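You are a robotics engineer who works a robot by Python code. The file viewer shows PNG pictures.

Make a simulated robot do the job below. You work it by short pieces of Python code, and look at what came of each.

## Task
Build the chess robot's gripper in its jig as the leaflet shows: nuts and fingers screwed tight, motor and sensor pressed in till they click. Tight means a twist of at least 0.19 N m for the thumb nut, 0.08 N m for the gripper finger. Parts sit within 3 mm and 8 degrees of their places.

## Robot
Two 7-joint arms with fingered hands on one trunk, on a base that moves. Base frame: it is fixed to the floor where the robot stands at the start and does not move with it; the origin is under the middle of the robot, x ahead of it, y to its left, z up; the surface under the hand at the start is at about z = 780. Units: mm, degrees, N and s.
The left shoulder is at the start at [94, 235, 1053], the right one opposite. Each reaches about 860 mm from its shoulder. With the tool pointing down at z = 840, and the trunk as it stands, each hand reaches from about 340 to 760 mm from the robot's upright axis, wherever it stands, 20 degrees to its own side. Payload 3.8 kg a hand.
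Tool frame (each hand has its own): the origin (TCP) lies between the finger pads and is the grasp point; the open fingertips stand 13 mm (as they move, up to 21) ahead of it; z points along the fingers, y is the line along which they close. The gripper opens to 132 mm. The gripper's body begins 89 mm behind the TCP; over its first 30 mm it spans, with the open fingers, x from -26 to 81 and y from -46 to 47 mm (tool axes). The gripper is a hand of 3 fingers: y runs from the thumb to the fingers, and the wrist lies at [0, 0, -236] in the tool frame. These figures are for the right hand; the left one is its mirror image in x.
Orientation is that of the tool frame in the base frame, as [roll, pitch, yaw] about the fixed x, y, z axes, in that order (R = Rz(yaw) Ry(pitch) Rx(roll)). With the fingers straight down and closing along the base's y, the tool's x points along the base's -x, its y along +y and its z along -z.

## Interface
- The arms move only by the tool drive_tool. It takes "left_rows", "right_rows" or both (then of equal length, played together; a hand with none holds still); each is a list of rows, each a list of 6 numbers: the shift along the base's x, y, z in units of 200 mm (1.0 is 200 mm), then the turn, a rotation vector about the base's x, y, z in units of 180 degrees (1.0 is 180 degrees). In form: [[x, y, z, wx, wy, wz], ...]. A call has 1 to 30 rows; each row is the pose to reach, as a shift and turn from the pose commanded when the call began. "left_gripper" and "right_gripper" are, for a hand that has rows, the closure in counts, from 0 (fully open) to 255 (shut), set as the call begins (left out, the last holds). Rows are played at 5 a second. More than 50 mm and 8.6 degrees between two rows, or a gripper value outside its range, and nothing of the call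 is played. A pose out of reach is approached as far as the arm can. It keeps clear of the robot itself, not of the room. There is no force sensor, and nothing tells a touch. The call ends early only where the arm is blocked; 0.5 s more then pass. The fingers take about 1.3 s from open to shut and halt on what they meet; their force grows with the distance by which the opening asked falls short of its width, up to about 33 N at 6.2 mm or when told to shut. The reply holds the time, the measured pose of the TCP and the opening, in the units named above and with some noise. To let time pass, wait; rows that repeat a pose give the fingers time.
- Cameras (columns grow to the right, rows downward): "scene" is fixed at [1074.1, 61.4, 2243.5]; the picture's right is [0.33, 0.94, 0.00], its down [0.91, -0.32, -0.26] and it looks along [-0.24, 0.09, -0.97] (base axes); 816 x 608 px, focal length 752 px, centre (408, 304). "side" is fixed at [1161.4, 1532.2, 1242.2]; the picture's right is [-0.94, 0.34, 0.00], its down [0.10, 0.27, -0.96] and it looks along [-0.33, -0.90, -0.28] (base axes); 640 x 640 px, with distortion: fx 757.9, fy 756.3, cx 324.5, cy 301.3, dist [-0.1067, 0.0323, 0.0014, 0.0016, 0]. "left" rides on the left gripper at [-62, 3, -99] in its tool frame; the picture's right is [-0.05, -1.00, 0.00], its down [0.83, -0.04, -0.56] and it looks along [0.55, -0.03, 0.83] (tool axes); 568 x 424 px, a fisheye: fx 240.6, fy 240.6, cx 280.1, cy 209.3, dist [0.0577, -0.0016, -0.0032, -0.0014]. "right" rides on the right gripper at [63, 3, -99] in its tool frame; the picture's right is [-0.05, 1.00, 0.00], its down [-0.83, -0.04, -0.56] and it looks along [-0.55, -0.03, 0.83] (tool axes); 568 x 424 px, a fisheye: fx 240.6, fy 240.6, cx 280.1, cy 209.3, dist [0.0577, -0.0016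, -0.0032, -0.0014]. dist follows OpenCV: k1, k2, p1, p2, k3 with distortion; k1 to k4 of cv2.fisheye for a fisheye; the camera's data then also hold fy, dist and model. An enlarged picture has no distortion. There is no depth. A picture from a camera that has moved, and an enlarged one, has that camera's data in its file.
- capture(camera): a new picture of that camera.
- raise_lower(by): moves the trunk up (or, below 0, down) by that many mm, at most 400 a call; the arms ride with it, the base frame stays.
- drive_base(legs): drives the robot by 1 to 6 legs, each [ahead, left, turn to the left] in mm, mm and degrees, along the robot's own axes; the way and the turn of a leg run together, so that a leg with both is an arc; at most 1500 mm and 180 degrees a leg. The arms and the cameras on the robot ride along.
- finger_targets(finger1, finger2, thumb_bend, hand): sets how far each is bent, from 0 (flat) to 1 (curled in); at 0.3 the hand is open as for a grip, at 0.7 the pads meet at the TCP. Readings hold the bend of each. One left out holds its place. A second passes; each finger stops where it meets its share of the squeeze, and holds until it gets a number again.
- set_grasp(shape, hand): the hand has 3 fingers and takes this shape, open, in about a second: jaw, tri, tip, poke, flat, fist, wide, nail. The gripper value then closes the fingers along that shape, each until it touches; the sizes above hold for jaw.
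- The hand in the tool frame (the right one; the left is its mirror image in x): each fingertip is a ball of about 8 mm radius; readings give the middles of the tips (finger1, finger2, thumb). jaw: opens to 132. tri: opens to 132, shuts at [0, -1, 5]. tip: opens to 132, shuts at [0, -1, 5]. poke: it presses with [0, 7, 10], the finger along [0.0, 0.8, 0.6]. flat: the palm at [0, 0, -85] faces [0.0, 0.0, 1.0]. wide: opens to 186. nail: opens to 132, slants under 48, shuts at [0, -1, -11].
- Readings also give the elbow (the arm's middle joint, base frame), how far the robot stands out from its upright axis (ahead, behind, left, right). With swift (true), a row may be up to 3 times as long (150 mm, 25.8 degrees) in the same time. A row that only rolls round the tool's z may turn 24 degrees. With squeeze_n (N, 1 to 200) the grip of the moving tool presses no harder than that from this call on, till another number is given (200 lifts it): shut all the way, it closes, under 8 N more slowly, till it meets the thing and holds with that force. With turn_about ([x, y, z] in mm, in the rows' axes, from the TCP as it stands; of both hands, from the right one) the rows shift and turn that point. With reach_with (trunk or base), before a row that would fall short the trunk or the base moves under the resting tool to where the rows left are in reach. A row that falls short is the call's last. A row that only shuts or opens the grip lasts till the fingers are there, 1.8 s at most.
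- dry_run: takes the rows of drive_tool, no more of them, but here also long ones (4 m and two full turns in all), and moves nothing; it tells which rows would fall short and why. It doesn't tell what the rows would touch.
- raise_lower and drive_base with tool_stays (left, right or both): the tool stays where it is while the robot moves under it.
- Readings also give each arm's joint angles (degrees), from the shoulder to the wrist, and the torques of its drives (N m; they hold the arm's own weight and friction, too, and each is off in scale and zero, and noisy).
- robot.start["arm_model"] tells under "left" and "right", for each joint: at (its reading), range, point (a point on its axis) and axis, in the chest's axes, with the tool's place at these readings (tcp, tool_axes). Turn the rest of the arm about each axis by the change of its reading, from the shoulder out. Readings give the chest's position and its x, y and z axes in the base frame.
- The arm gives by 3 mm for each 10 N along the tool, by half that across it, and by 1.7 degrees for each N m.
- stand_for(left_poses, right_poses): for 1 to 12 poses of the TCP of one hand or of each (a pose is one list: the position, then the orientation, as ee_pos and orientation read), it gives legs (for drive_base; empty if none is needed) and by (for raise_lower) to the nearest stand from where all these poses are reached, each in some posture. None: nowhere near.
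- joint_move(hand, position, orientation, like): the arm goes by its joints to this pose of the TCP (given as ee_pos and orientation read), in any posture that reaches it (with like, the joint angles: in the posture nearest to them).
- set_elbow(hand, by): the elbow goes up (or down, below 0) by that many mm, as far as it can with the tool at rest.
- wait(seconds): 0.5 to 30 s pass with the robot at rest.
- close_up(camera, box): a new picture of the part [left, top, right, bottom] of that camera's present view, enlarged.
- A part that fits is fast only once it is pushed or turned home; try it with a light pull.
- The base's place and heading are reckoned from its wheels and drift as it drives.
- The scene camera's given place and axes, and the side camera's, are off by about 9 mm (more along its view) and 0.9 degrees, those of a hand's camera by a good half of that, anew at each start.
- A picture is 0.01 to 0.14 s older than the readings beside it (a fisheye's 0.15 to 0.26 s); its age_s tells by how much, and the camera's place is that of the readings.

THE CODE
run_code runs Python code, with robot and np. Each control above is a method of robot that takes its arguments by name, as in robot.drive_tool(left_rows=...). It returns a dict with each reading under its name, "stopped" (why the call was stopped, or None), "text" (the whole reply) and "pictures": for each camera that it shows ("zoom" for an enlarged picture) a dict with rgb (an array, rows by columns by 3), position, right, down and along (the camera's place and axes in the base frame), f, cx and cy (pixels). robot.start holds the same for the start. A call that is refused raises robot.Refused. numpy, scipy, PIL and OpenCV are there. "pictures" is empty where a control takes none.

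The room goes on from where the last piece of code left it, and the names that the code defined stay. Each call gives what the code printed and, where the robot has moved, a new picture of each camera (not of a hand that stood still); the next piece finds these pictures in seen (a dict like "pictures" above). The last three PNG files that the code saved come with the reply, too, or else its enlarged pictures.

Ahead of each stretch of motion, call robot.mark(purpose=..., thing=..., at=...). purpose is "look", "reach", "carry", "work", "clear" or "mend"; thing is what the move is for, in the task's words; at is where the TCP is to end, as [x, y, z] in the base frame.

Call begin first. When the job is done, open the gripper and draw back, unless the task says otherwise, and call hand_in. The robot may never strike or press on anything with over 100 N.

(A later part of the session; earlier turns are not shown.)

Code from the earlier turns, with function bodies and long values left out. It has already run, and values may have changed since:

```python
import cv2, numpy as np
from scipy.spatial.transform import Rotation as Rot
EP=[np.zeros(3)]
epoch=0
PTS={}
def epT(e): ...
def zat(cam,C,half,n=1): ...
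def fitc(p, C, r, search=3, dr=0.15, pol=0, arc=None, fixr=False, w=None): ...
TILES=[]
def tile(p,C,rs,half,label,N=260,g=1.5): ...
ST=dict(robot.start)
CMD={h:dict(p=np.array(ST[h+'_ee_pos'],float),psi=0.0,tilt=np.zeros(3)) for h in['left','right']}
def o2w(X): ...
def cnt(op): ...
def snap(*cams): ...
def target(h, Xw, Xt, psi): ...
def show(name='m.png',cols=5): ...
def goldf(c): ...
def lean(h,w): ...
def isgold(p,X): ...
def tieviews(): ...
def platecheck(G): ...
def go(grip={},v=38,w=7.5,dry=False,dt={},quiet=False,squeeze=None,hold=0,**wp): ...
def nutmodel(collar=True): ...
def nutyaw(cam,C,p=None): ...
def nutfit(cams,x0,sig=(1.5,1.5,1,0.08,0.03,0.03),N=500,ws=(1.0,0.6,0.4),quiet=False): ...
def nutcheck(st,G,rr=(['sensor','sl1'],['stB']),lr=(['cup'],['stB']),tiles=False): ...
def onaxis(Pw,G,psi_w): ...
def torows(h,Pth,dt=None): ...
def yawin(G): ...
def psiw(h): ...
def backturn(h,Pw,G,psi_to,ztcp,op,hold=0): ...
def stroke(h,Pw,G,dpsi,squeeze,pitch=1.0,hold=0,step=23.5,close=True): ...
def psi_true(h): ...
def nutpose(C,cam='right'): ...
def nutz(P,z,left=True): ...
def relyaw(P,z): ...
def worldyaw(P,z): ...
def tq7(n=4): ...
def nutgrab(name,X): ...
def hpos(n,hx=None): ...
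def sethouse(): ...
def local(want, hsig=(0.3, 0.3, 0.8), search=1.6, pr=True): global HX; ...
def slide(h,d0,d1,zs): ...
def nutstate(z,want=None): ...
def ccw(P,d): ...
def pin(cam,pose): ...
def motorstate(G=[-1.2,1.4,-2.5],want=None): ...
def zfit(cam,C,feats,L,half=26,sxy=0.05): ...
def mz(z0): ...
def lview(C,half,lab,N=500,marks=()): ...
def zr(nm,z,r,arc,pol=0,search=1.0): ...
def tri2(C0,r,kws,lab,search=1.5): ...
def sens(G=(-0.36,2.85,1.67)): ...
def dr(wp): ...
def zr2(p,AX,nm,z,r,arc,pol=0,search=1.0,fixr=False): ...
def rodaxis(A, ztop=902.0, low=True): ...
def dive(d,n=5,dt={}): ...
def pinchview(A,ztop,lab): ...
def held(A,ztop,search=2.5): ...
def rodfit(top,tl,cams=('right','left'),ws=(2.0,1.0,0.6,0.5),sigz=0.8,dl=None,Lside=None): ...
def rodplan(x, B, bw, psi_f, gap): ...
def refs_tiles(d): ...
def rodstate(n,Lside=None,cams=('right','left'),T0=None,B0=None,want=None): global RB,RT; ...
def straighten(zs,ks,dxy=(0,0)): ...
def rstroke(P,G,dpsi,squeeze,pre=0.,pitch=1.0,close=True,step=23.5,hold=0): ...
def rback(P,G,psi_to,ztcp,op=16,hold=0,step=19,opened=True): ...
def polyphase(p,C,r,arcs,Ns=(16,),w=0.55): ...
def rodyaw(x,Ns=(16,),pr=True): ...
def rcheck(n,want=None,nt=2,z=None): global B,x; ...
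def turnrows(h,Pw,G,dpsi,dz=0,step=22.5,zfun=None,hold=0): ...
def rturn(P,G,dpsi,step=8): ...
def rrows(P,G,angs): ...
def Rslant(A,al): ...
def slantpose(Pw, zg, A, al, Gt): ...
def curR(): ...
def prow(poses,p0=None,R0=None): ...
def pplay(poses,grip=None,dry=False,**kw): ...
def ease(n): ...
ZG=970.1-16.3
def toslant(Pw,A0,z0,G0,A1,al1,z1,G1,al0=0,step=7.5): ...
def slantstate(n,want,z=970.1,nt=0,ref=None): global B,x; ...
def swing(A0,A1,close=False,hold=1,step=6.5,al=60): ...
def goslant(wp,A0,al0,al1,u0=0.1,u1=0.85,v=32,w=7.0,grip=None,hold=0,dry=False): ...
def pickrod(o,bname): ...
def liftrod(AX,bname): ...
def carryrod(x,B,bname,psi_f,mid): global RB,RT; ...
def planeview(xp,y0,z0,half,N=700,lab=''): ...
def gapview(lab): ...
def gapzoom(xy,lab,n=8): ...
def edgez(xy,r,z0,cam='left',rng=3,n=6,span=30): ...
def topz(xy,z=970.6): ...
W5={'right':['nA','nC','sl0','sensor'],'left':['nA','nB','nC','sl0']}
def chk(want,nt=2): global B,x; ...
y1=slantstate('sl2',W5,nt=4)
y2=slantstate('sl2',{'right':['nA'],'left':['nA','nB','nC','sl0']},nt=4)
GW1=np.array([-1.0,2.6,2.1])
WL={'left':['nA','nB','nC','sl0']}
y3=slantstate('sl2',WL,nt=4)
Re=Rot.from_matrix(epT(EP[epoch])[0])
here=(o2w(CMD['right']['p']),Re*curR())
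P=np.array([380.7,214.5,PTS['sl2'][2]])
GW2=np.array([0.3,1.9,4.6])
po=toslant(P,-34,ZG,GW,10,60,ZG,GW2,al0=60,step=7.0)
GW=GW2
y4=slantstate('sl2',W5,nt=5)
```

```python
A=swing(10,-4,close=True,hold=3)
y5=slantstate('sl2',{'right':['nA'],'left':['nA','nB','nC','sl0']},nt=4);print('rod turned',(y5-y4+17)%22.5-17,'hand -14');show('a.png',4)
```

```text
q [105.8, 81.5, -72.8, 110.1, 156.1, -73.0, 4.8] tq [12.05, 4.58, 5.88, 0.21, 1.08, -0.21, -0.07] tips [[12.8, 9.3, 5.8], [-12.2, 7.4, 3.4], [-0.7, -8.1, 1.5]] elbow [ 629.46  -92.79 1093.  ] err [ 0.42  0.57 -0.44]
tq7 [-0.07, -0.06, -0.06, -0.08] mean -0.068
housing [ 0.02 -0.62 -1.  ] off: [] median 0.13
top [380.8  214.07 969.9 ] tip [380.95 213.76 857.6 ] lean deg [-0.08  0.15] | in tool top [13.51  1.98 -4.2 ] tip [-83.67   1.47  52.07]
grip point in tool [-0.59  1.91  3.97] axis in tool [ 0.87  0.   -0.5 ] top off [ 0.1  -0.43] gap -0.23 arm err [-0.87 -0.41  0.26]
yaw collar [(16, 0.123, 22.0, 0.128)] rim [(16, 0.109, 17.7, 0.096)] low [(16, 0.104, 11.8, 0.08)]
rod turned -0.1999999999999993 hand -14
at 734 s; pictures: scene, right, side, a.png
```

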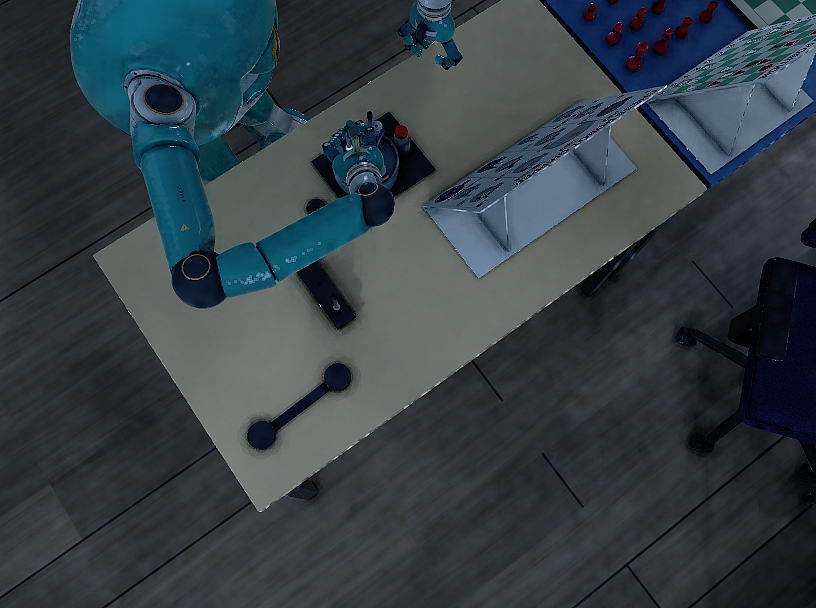

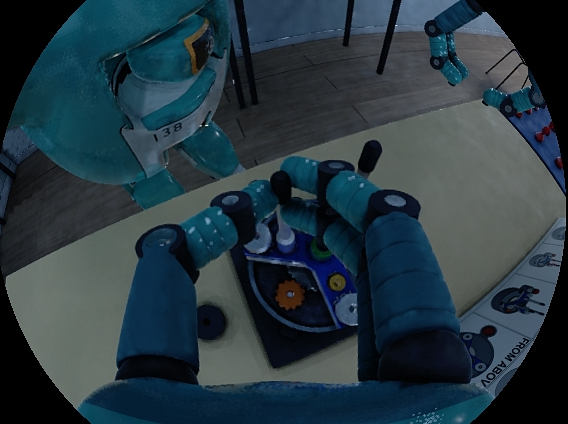

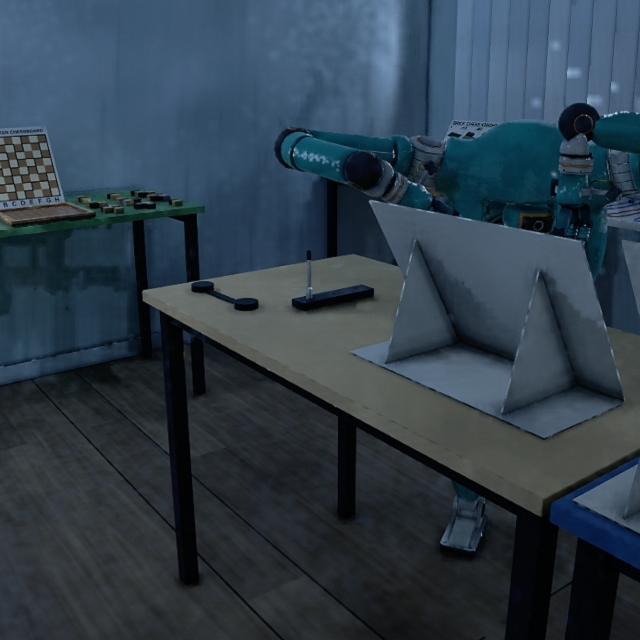

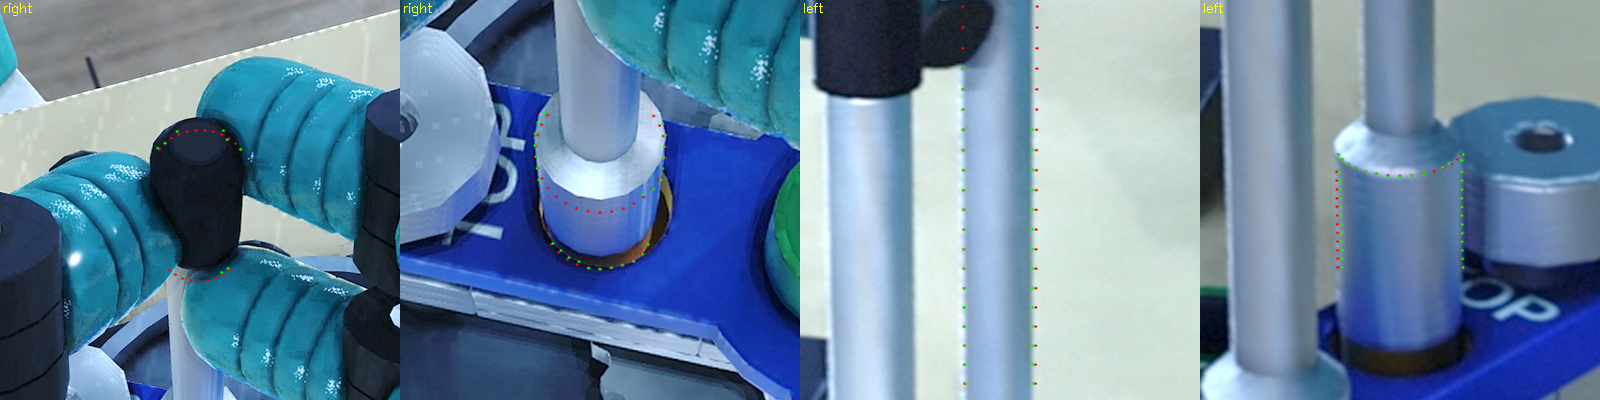

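```python
def yawonly(xy=None,z=970.1,pr=True):
    xy=P[:2] if xy is None else xy;snap('right');Cc=np.array([*xy,z-82.5]);p=zat('right',Cc,14,n=6)
    C,r,e=fitc(p,Cc,6.96,search=3,arc=(0,115),fixr=True);o=polyphase(p,C,6.96,[(0,120)],(16,));tile(p,C,[r],11,'collar e%.2f'%e,N=400,g=2)
    if pr: print('collar',C,o)
    return o[0][2]
TILES.clear();snap('right');refs_tiles({'right':['nA','nB','nC','sl0','sensor']});show('b.png',5)
y5=slantstate('sl2',WL);print('rod turned',(y5-y4+17)%22.5-17,'hand -14');print(yawonly());show('a.png',5)
```

```text
housing [ 0.   -0.63 -1.02] off: [] median 0.16
top [379.95 215.42 970.57] tip [380.34 214.85 858.27] lean deg [-0.2   0.29] | in tool top [14.56  3.28 -3.73] tip [-82.75   2.52  52.32]
grip point in tool [0.44 3.17 4.41] axis in tool [ 0.87  0.01 -0.5 ] top off [-0.75  0.92] gap 0.44 arm err [-0.87 -0.41  0.26]
yaw collar [(16, 0.148, 7.0, 0.217)] rim [(16, 0.084, 3.0, 0.121)] low [(16, 0.061, 8.4, 0.06)]
rod turned -15.2 hand -14
collar [379.23 213.8  887.6 ] [(16, 0.053, 21.9, 0.015)]
21.9
at 734 s; pictures: b.png, a.png
```

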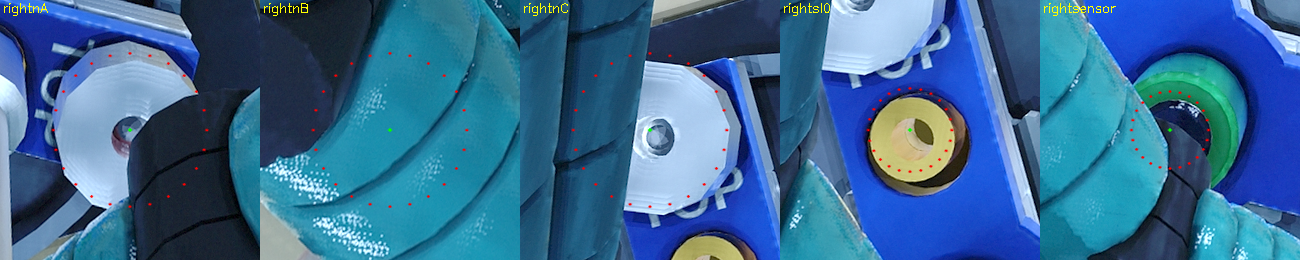

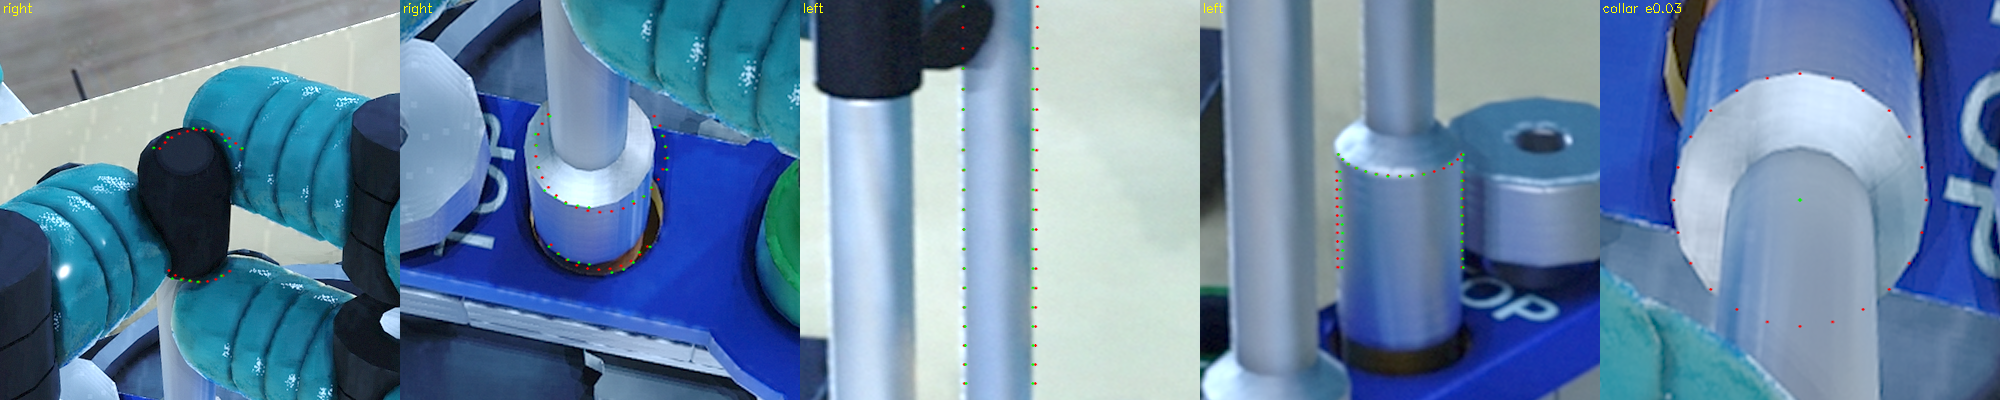

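```python
A=swing(-4,-20,hold=3);tq7(5);TILES.clear();y6=yawonly();pinchview(P,970.1,'pinch');show('a.png',3)
```

```text
q [103.1, 91.6, -71.9, 121.0, 156.1, -57.7, 11.7] tq [9.56, 4.01, 5.11, 0.4, 1.1, -0.12, -0.04] tips [[12.8, 9.3, 5.8], [-12.2, 7.4, 3.4], [-0.7, -8.1, 1.5]] elbow [ 621.11 -151.03 1108.1 ] err [ 1.34 -1.58 -1.14]
tq7 [-0.04, 0.04, 0.02, 0.07, 0.01] mean 0.020
collar [380.53 214.38 887.6 ] [(16, 0.054, 21.3, 0.011)]
at 738 s; pictures: scene, right, side, a.png
```

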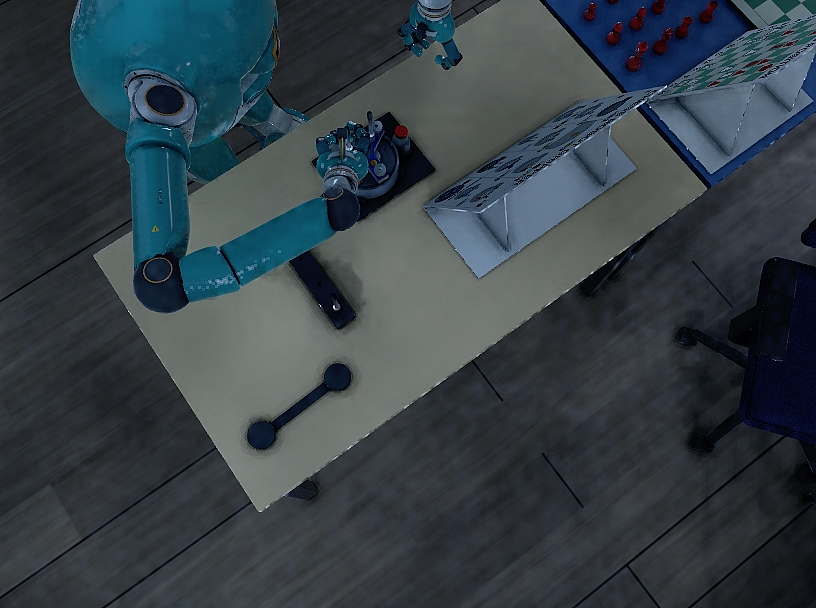

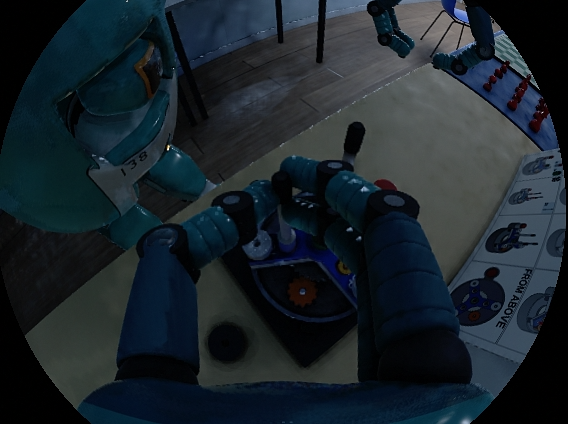

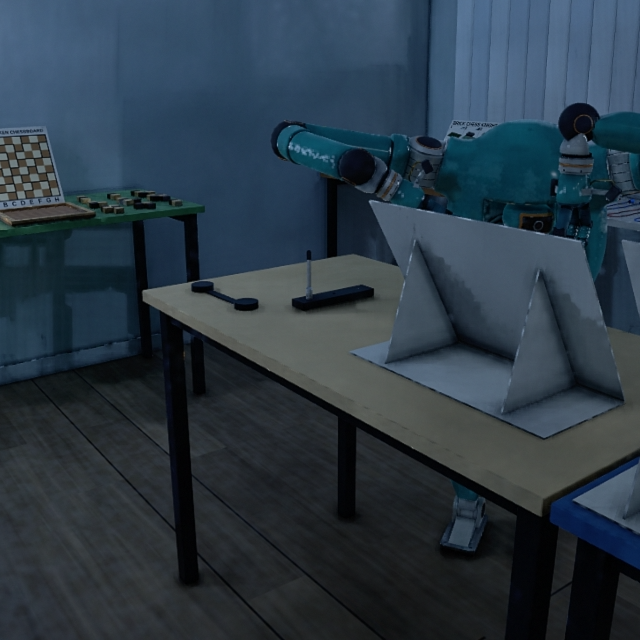

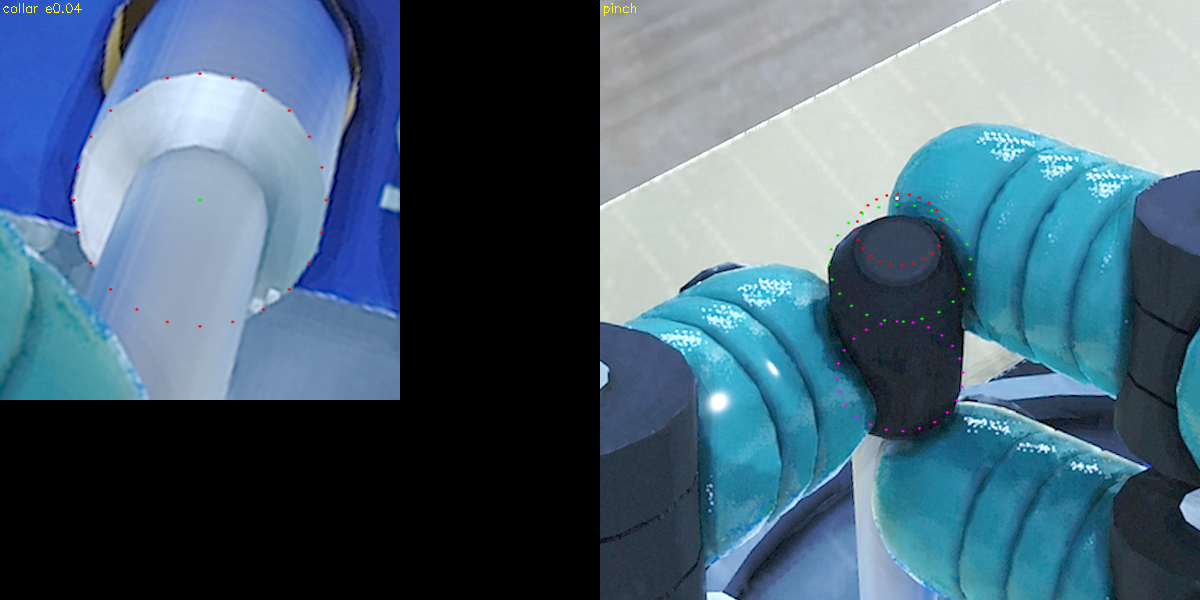

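```python
A=swing(-20,-33,hold=3);tq7(5);TILES.clear();y7=yawonly();pinchview(P,970.1,'pinch');show('a.png',3)
```

```text
q [101.4, 99.5, -71.8, 130.6, 154.4, -43.6, 18.5] tq [7.53, 4.31, 5.47, -0.31, 0.93, 0.24, -0.01] tips [[12.8, 9.3, 5.8], [-12.2, 7.4, 3.4], [-0.7, -8.1, 1.5]] elbow [ 608.19 -191.3  1118.2 ] err [ 0.72 -1.51  0.06]
tq7 [-0.01, -0.02, 0.05, -0.07, -0.02] mean -0.014
collar [380.23 214.63 887.6 ] [(16, 0.053, 18.2, 0.011)]
at 741 s; pictures: scene, right, side, a.png
```

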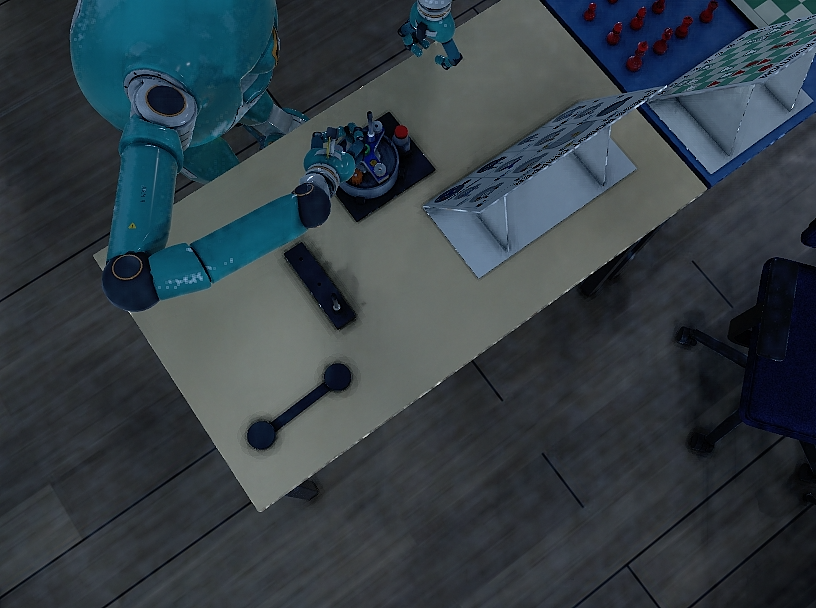

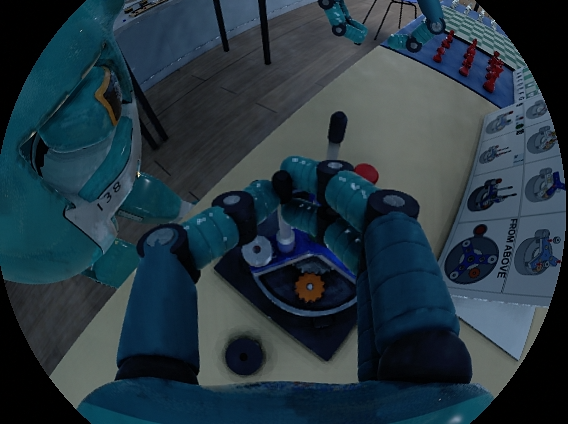

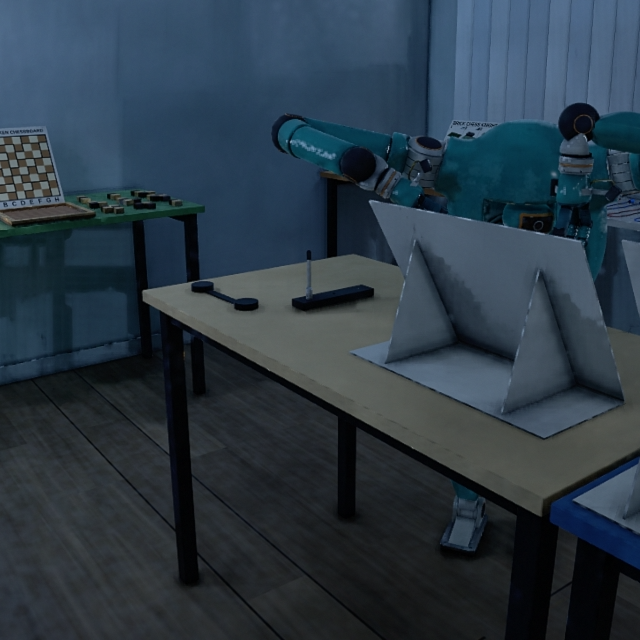

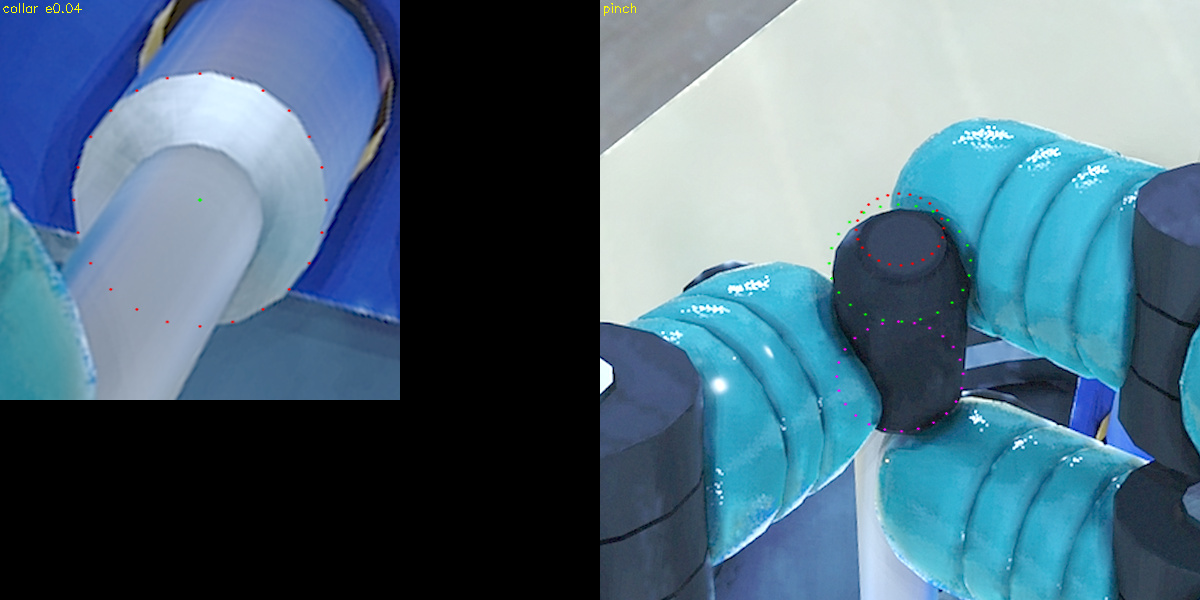

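```python
Re=Rot.from_matrix(epT(EP[epoch])[0]);here=(o2w(CMD['right']['p']),Re*curR())
f3=np.array([661.4,91.2,902.]);hov=target('right',f3+[0,0,19],[6.0,1.2,0],125);print(hov,here[0])
bk=here[0]-here[1].apply([0,0,32.]);print(bk)
wp=[[*bk,-33],[455,160,995,0],[590,100,975,90],[hov[0]-4,hov[1],940,121],[*hov[:3],125]]
po=goslant(wp,-33,60,0,w=7.2,dry=True)
for q,R in po: print(np.round(q),np.round(R.apply([0,0,-236])+q), np.round(R.apply([-12,19,5])+q),np.round(R.apply([0,-20,5])+q))
```

```text
[np.float64(658.9415238350405), np.float64(96.80320398935521), np.float64(921.0), 125] [383.13 210.66 955.84]
[406.37 195.56 971.84]
26 rows, max turn 7.8 every row is in reach
right fingertips at the last pose, as now bent (base frame): [[646.0, 85.0, 915.0], [633.0, 105.0, 917.0], [653.0, 105.0, 919.0]]
[388. 208. 959.] [ 559.   96. 1077.] [399. 223. 946.] [373. 193. 957.]
[401. 199. 968.] [ 572.   88. 1086.] [412. 214. 955.] [386. 185. 966.]
[421. 185. 980.] [ 596.   84. 1103.] [432. 201. 968.] [407. 170. 978.]
[431. 177. 987.] [ 611.  102. 1120.] [441. 193. 974.] [420. 160. 984.]
[439. 171. 991.] [ 619.  121. 1134.] [447. 189. 978.] [429. 153. 988.]
[445. 166. 994.] [ 623.  140. 1147.] [452. 184. 981.] [439. 147. 990.]
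[453. 161. 995.] [ 625.  158. 1158.] [458. 180. 983.] [449. 141. 992.]
[464. 155. 995.] [ 625.  172. 1166.] [467. 174. 983.] [463. 134. 991.]
[474. 148. 995.] [ 623.  184. 1174.] [476. 168. 983.] [476. 128. 991.]
[484. 142. 994.] [ 618.  192. 1182.] [484. 162. 983.] [489. 122. 990.]
[495. 136. 993.] [ 612.  197. 1188.] [492. 156. 982.] [501. 117. 989.]
[505. 130. 992.] [ 605.  199. 1194.] [500. 150. 981.] [514. 112. 987.]
[515. 124. 990.] [ 597.  198. 1199.] [508. 144. 980.] [526. 108. 986.]
[525. 118. 989.] [ 590.  194. 1203.] [516. 138. 979.] [539. 104. 984.]
[536. 114. 987.] [ 584.  187. 1206.] [525. 132. 978.] [551. 101. 982.]
[546. 109. 985.] [ 580.  177. 1208.] [534. 126. 976.] [564.  99. 980.]
[558. 106. 982.] [ 579.  166. 1209.] [543. 121. 974.] [576.  98. 977.]
[569. 103. 980.] [ 580.  153. 1210.] [553. 117. 972.] [589.  98. 975.]
[582. 101. 977.] [ 585.  140. 1210.] [564. 113. 970.] [602.  98. 972.]
[595. 100. 974.] [ 594.  126. 1208.] [575. 110. 968.] [615. 100. 969.]
[611.  99. 969.] [ 608.  113. 1205.] [590. 107. 964.] [630. 102. 964.]
[628.  98. 963.] [ 627.   99. 1199.] [606. 104. 958.] [647. 104. 958.]
[644.  97. 953.] [ 644.   97. 1189.] [621. 100. 948.] [662. 105. 948.]
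[654.  97. 941.] [ 654.   97. 1177.] [632.  98. 936.] [672. 107. 936.]
[658.  97. 926.] [ 658.   97. 1162.] [636.  96. 921.] [675. 108. 921.]
[659.  97. 921.] [ 659.   97. 1157.] [636.  96. 916.] [675. 108. 916.]
at 741 s; pictures: scene, side
```

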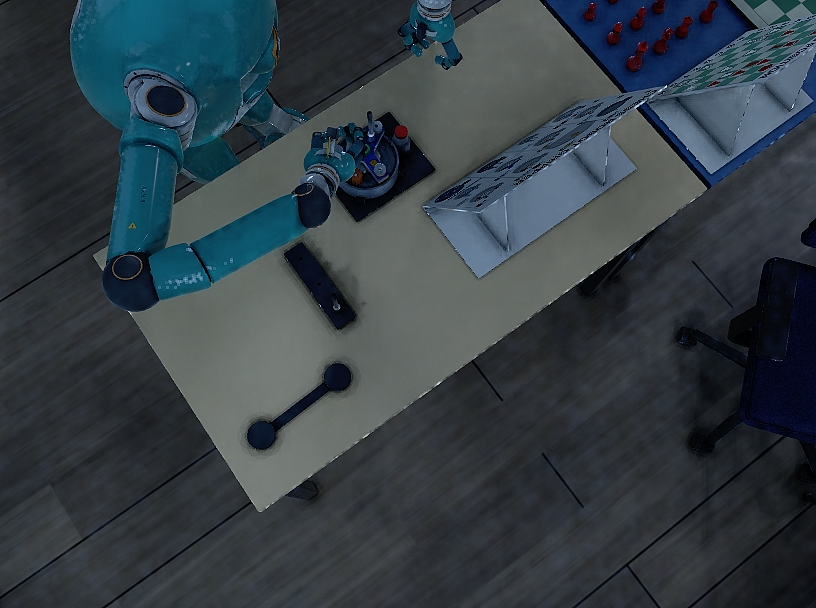

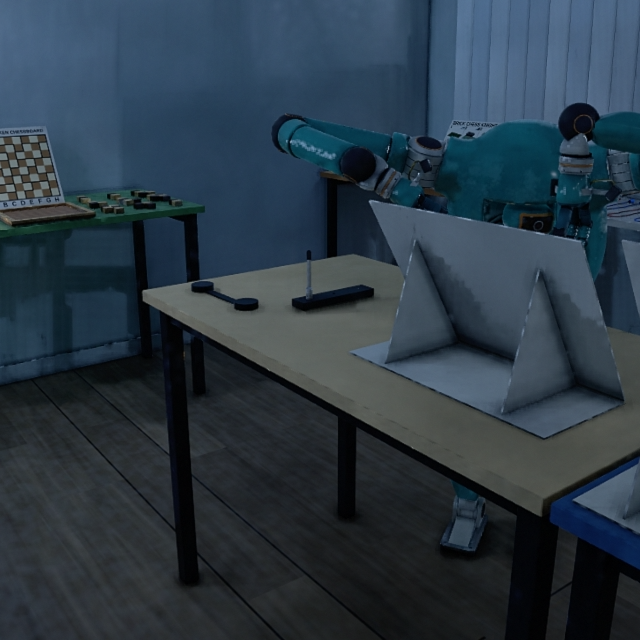

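```python
robot.mark(purpose='clear',thing='gripper finger',at=[float(v) for v in bk])
pplay([here,here],grip=cnt(22))
TILES.clear();print('yaw free',yawonly())
robot.mark(purpose='reach',thing='gripper finger',at=[float(hov[0]),float(hov[1]),894.])
goslant(wp,-33,60,0,w=7.2,hold=4);GW=np.array([0.3,1.9,4.6])
snap('right');TILES.clear();o=rodaxis(f3[:2]);pinchview(o[1][:2],902,'hover');show('a.png',4)
```

```text
q [101.2, 99.5, -71.8, 130.7, 154.8, -43.2, 18.4] tq [7.43, 5.65, 5.13, -0.73, 0.59, 0.28, -0.16] tips [[12.3, 19.0, 4.8], [-11.8, 18.6, 5.1], [0.5, -19.8, 4.2]] elbow [ 608.19 -191.3  1118.2 ] err [-0.38  0.79  0.46]
collar [380.12 214.6  887.6 ] [(16, 0.055, 19.0, 0.01)]
yaw free 19.0
q [108.5, 101.0, -68.6, 108.5, 105.5, -93.1, -130.2] tq [9.06, 4.71, 5.66, -0.73, 0.1, 0.0, -0.11] tips [[12.3, 19.0, 4.8], [-11.8, 18.6, 5.1], [0.5, -19.8, 4.2]] elbow [ 599.96 -194.81 1132.9 ] err [-0.11  0.49 -1.5 ]
rim, low, collar [662.19  91.66 897.9 ] [662.2   91.67 881.9 ] [662.12  91.76 819.5 ] in tool [ 6.22 -0.21 22.24] [ 6.24 -0.21 38.24] [  6.18  -0.15 100.64]
at 749 s; pictures: scene, right, side, a.png
```

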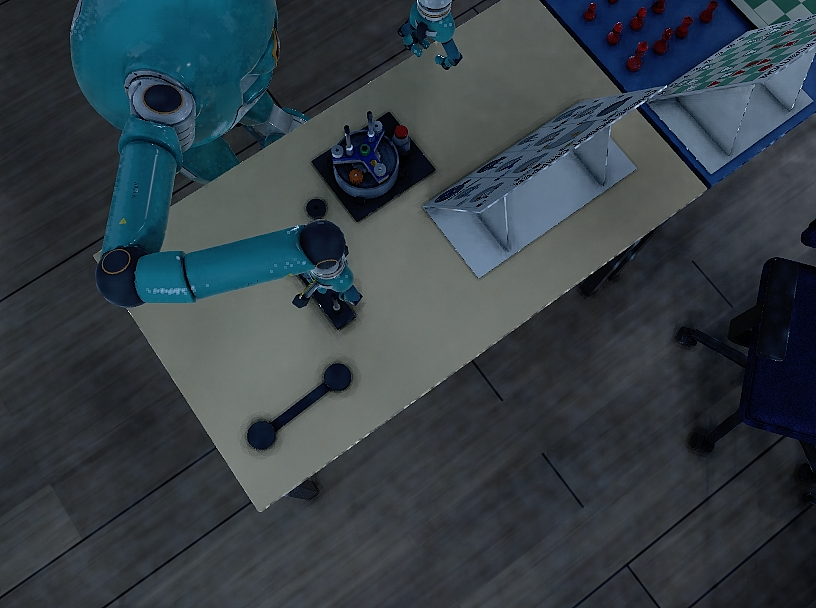

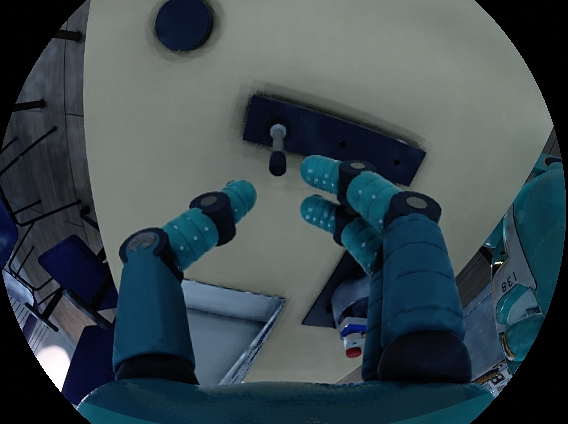

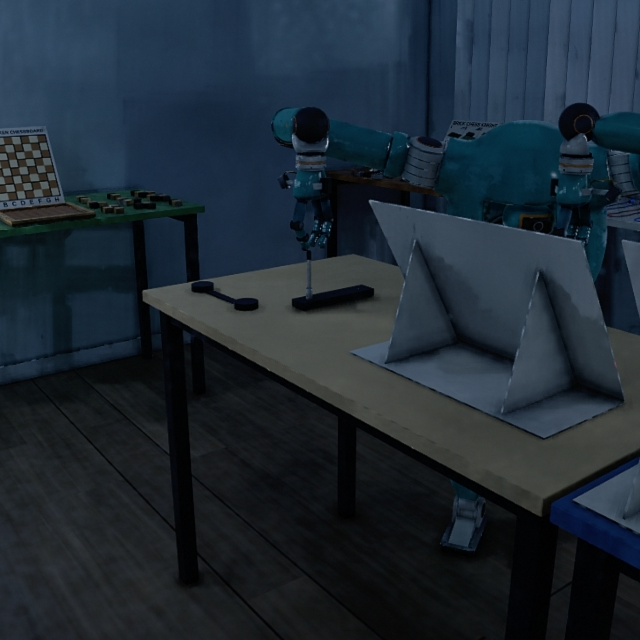

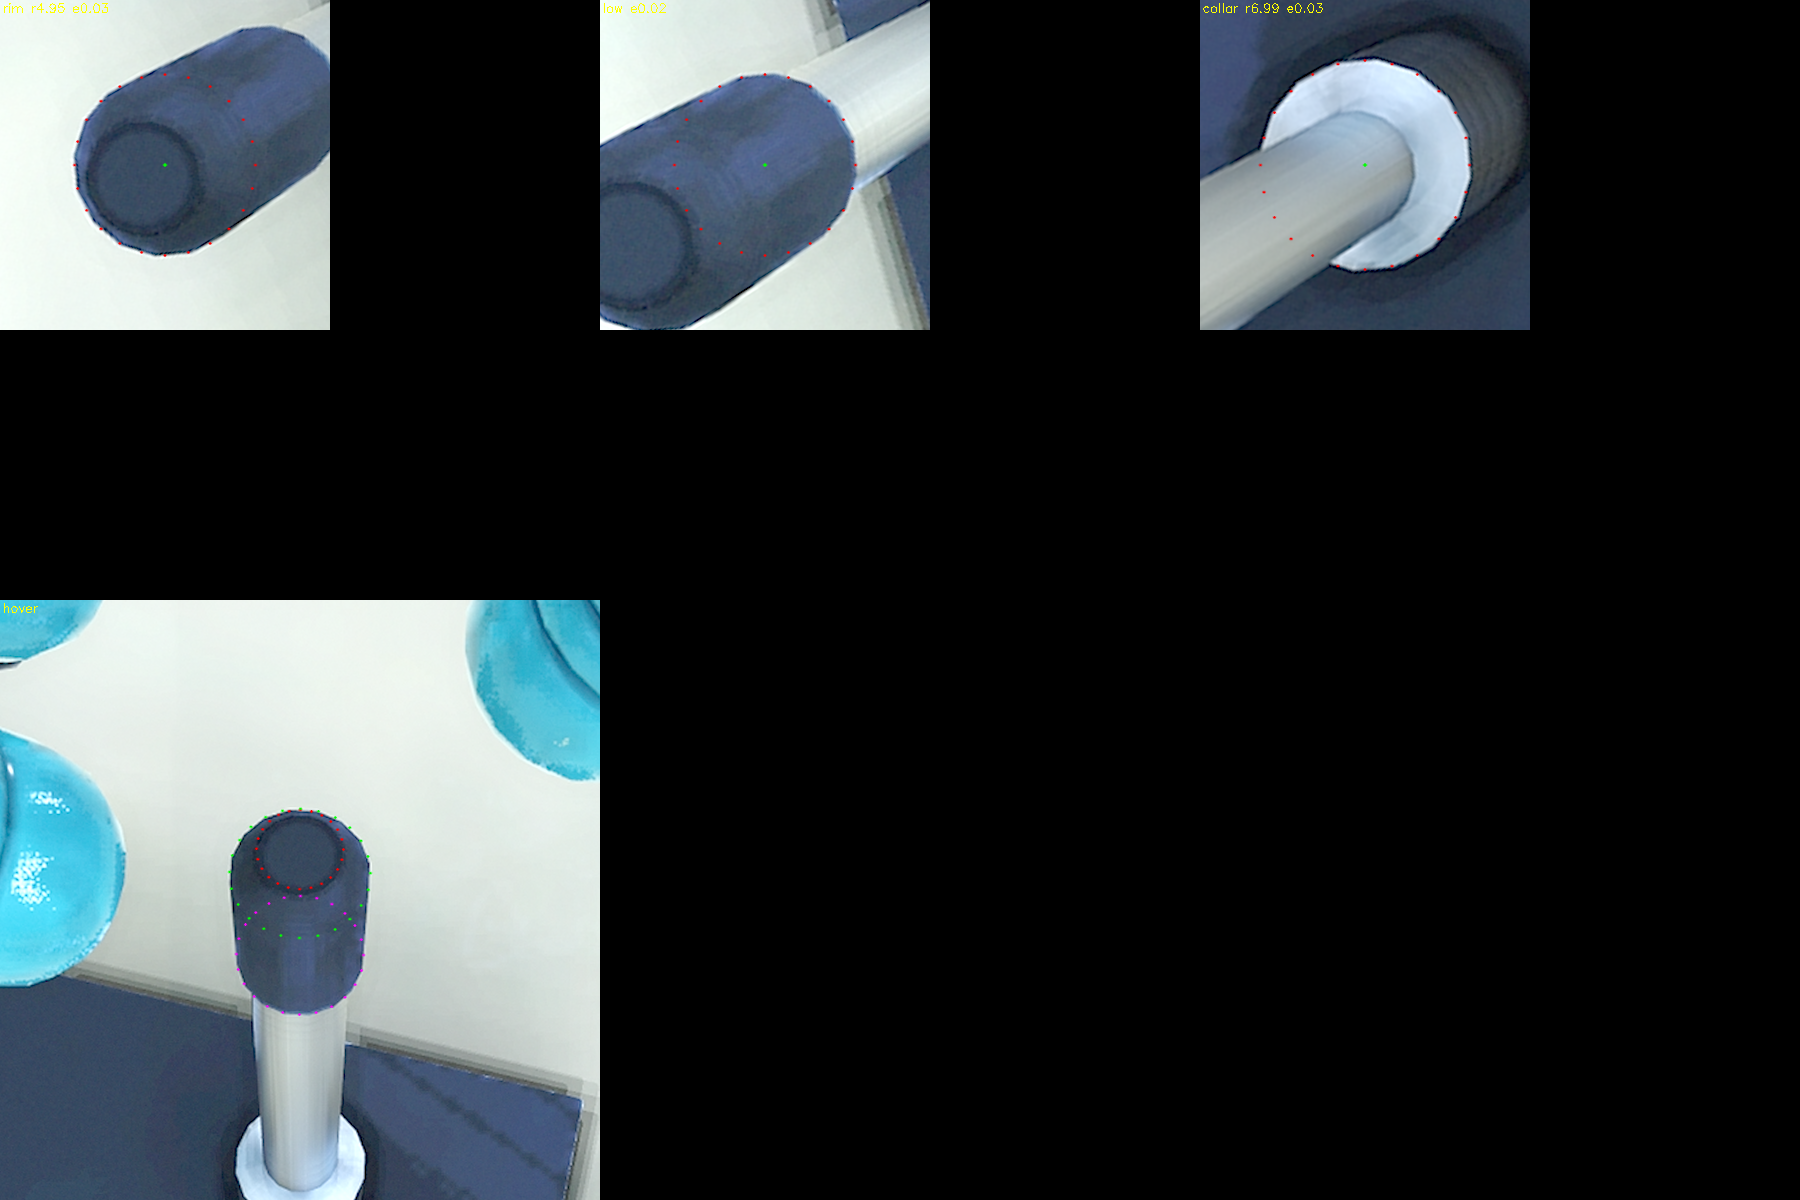

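```python
AX,o=pickrod(o,'sl0');show('a.png',4);print(ST['right_fingertips'])
```

```text
[  1.24   0.82 -26.17]
right tcp [660.52  96.44 895.1 ] psi 126.90 err [ 0.38 -1.17  0.27] tilt [-0.14  0.02] open 1.6
   q [105.6, 100.8, -69.7, 109.3, 103.9, -89.5, -130.4] tq [8.85, 4.95, 6.21, -0.9, 0.01, 0.03, -0.17] tips [[12.6, 9.5, 5.2], [-11.6, -0.6, 2.3], [-0.6, -7.8, 2.7]] elbow [603.5, -193.5, 1128.3]
rim, low, collar [661.32  92.29 897.9 ] [661.5   92.31 881.9 ] [661.72  92.73 819.5 ] in tool [ 4.76  1.56 -3.23] [ 4.85  1.37 12.77] [ 4.65  0.83 75.17]
[[12.6, 9.5, 5.2], [-11.6, -0.6, 2.3], [-0.6, -7.8, 2.7]]
at 752 s; pictures: scene, right, side, a.png
```

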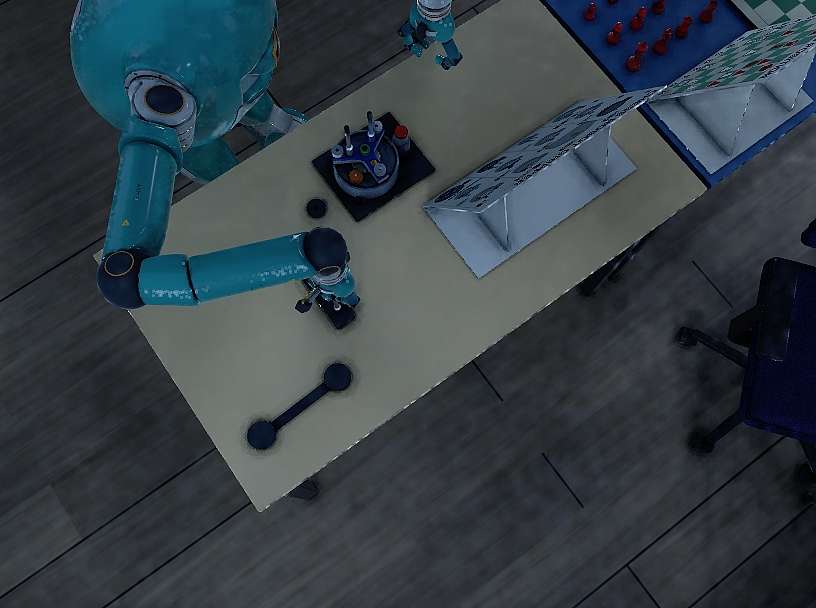

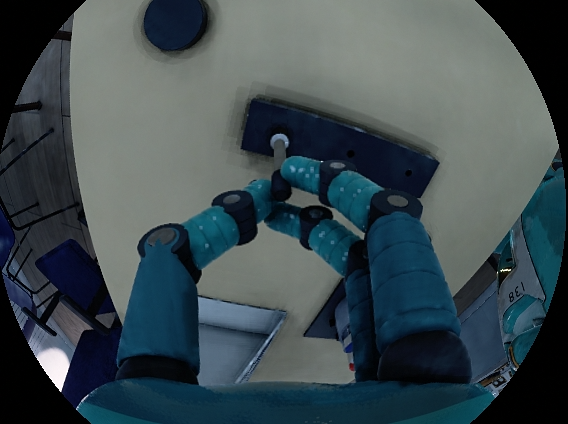

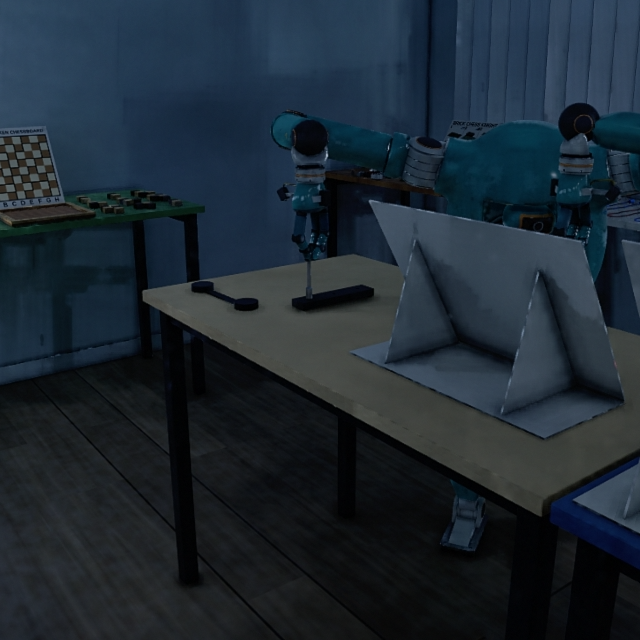

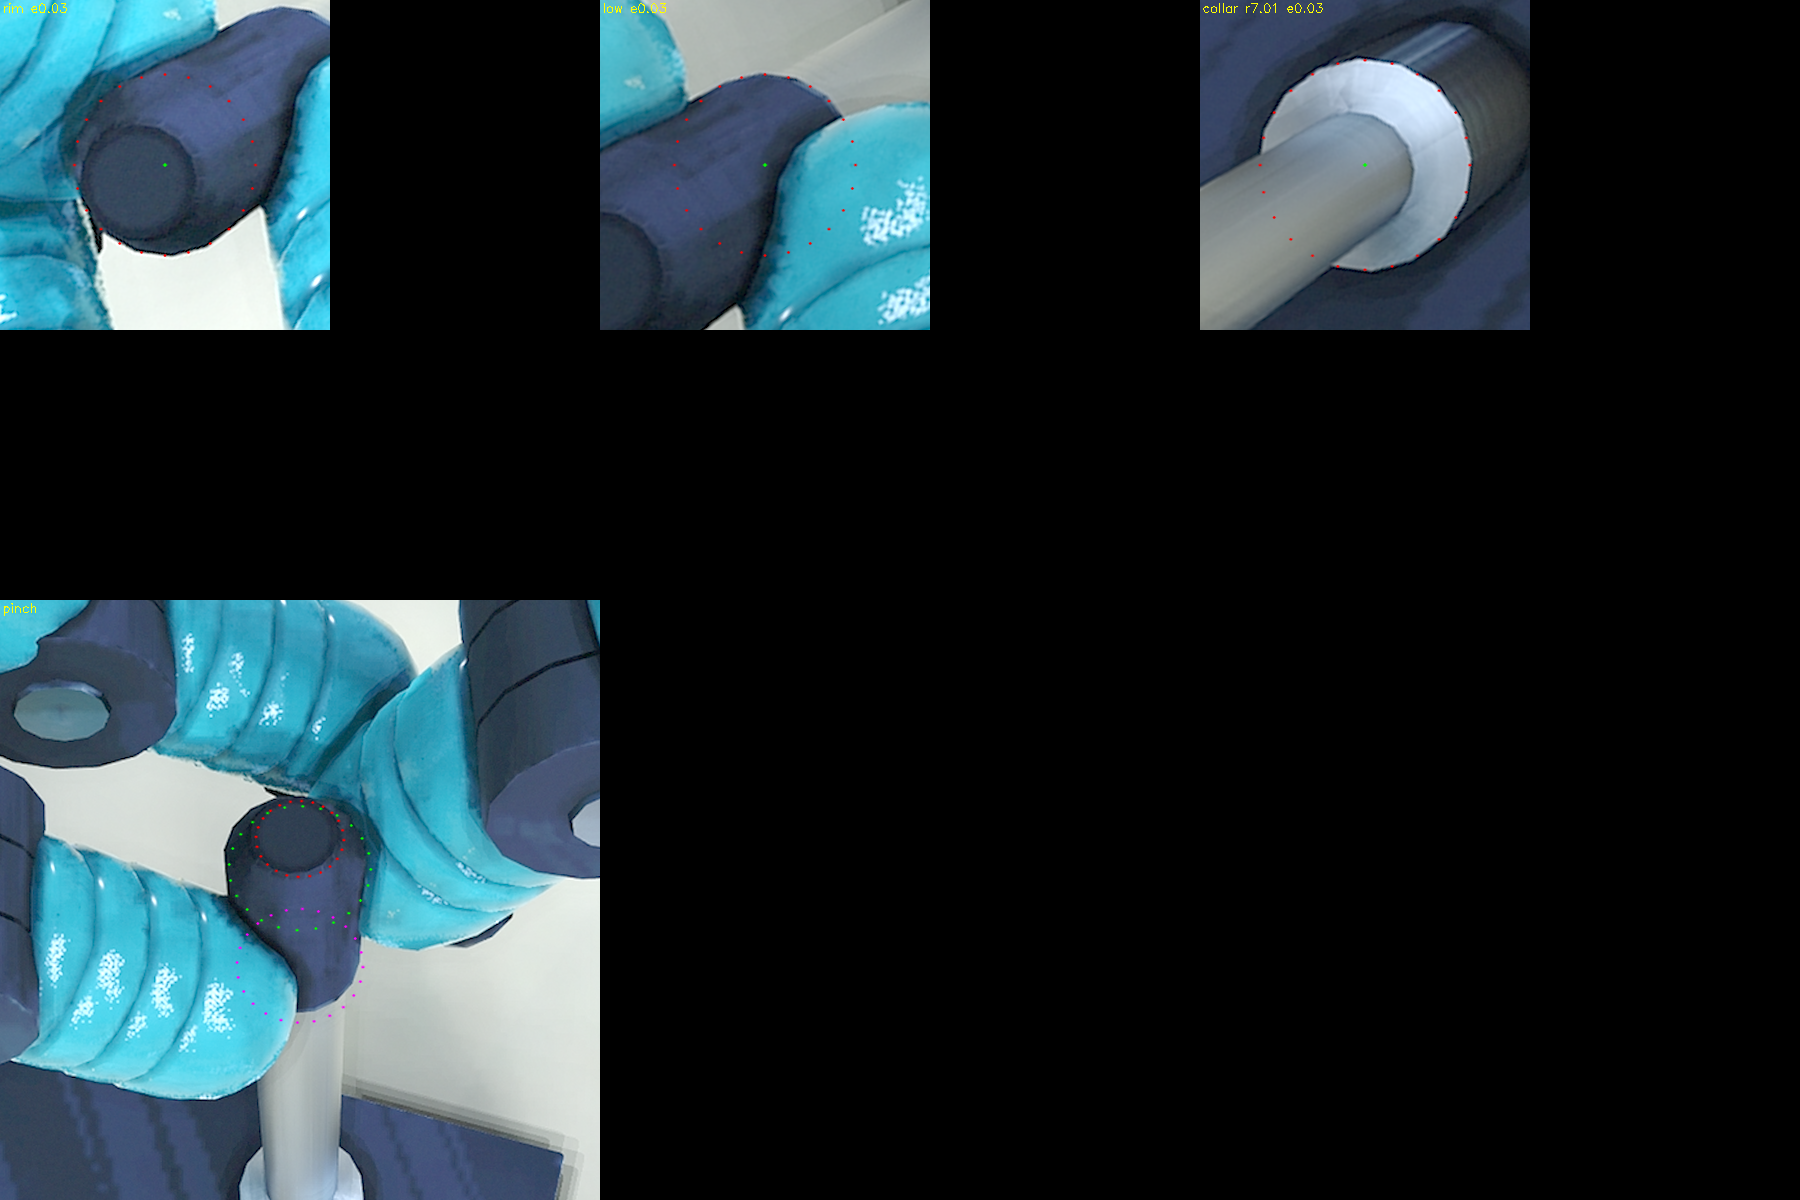

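```python
x,B=liftrod(AX,'sl0');show('a.png',4);print(ST['right_fingertips'])
```

```text
right tcp [659.29  98.48 920.6 ] psi 126.90 err [-0.92  0.83  0.77] tilt [-0.06  0.08] open 0.8
   q [107.6, 100.6, -67.6, 107.7, 105.3, -93.5, -130.6] tq [8.55, 4.61, 5.71, -0.73, 0.1, -0.01, -0.13] tips [[12.6, 9.5, 5.2], [-11.6, -0.6, 2.3], [-0.6, -7.8, 2.7]] elbow [599.7, -192.2, 1132.2]
top [661.3   91.37 927.96] tip [664.38 100.9  816.1 ] lean deg [-1.58 -4.88] | in tool top [ 5.99  2.51 -8.06] tip [  0.07  -5.53 103.8 ]
[[12.6, 9.5, 5.2], [-11.6, -0.6, 2.3], [-0.6, -7.8, 2.7]]
at 754 s; pictures: scene, right, side, a.png
```

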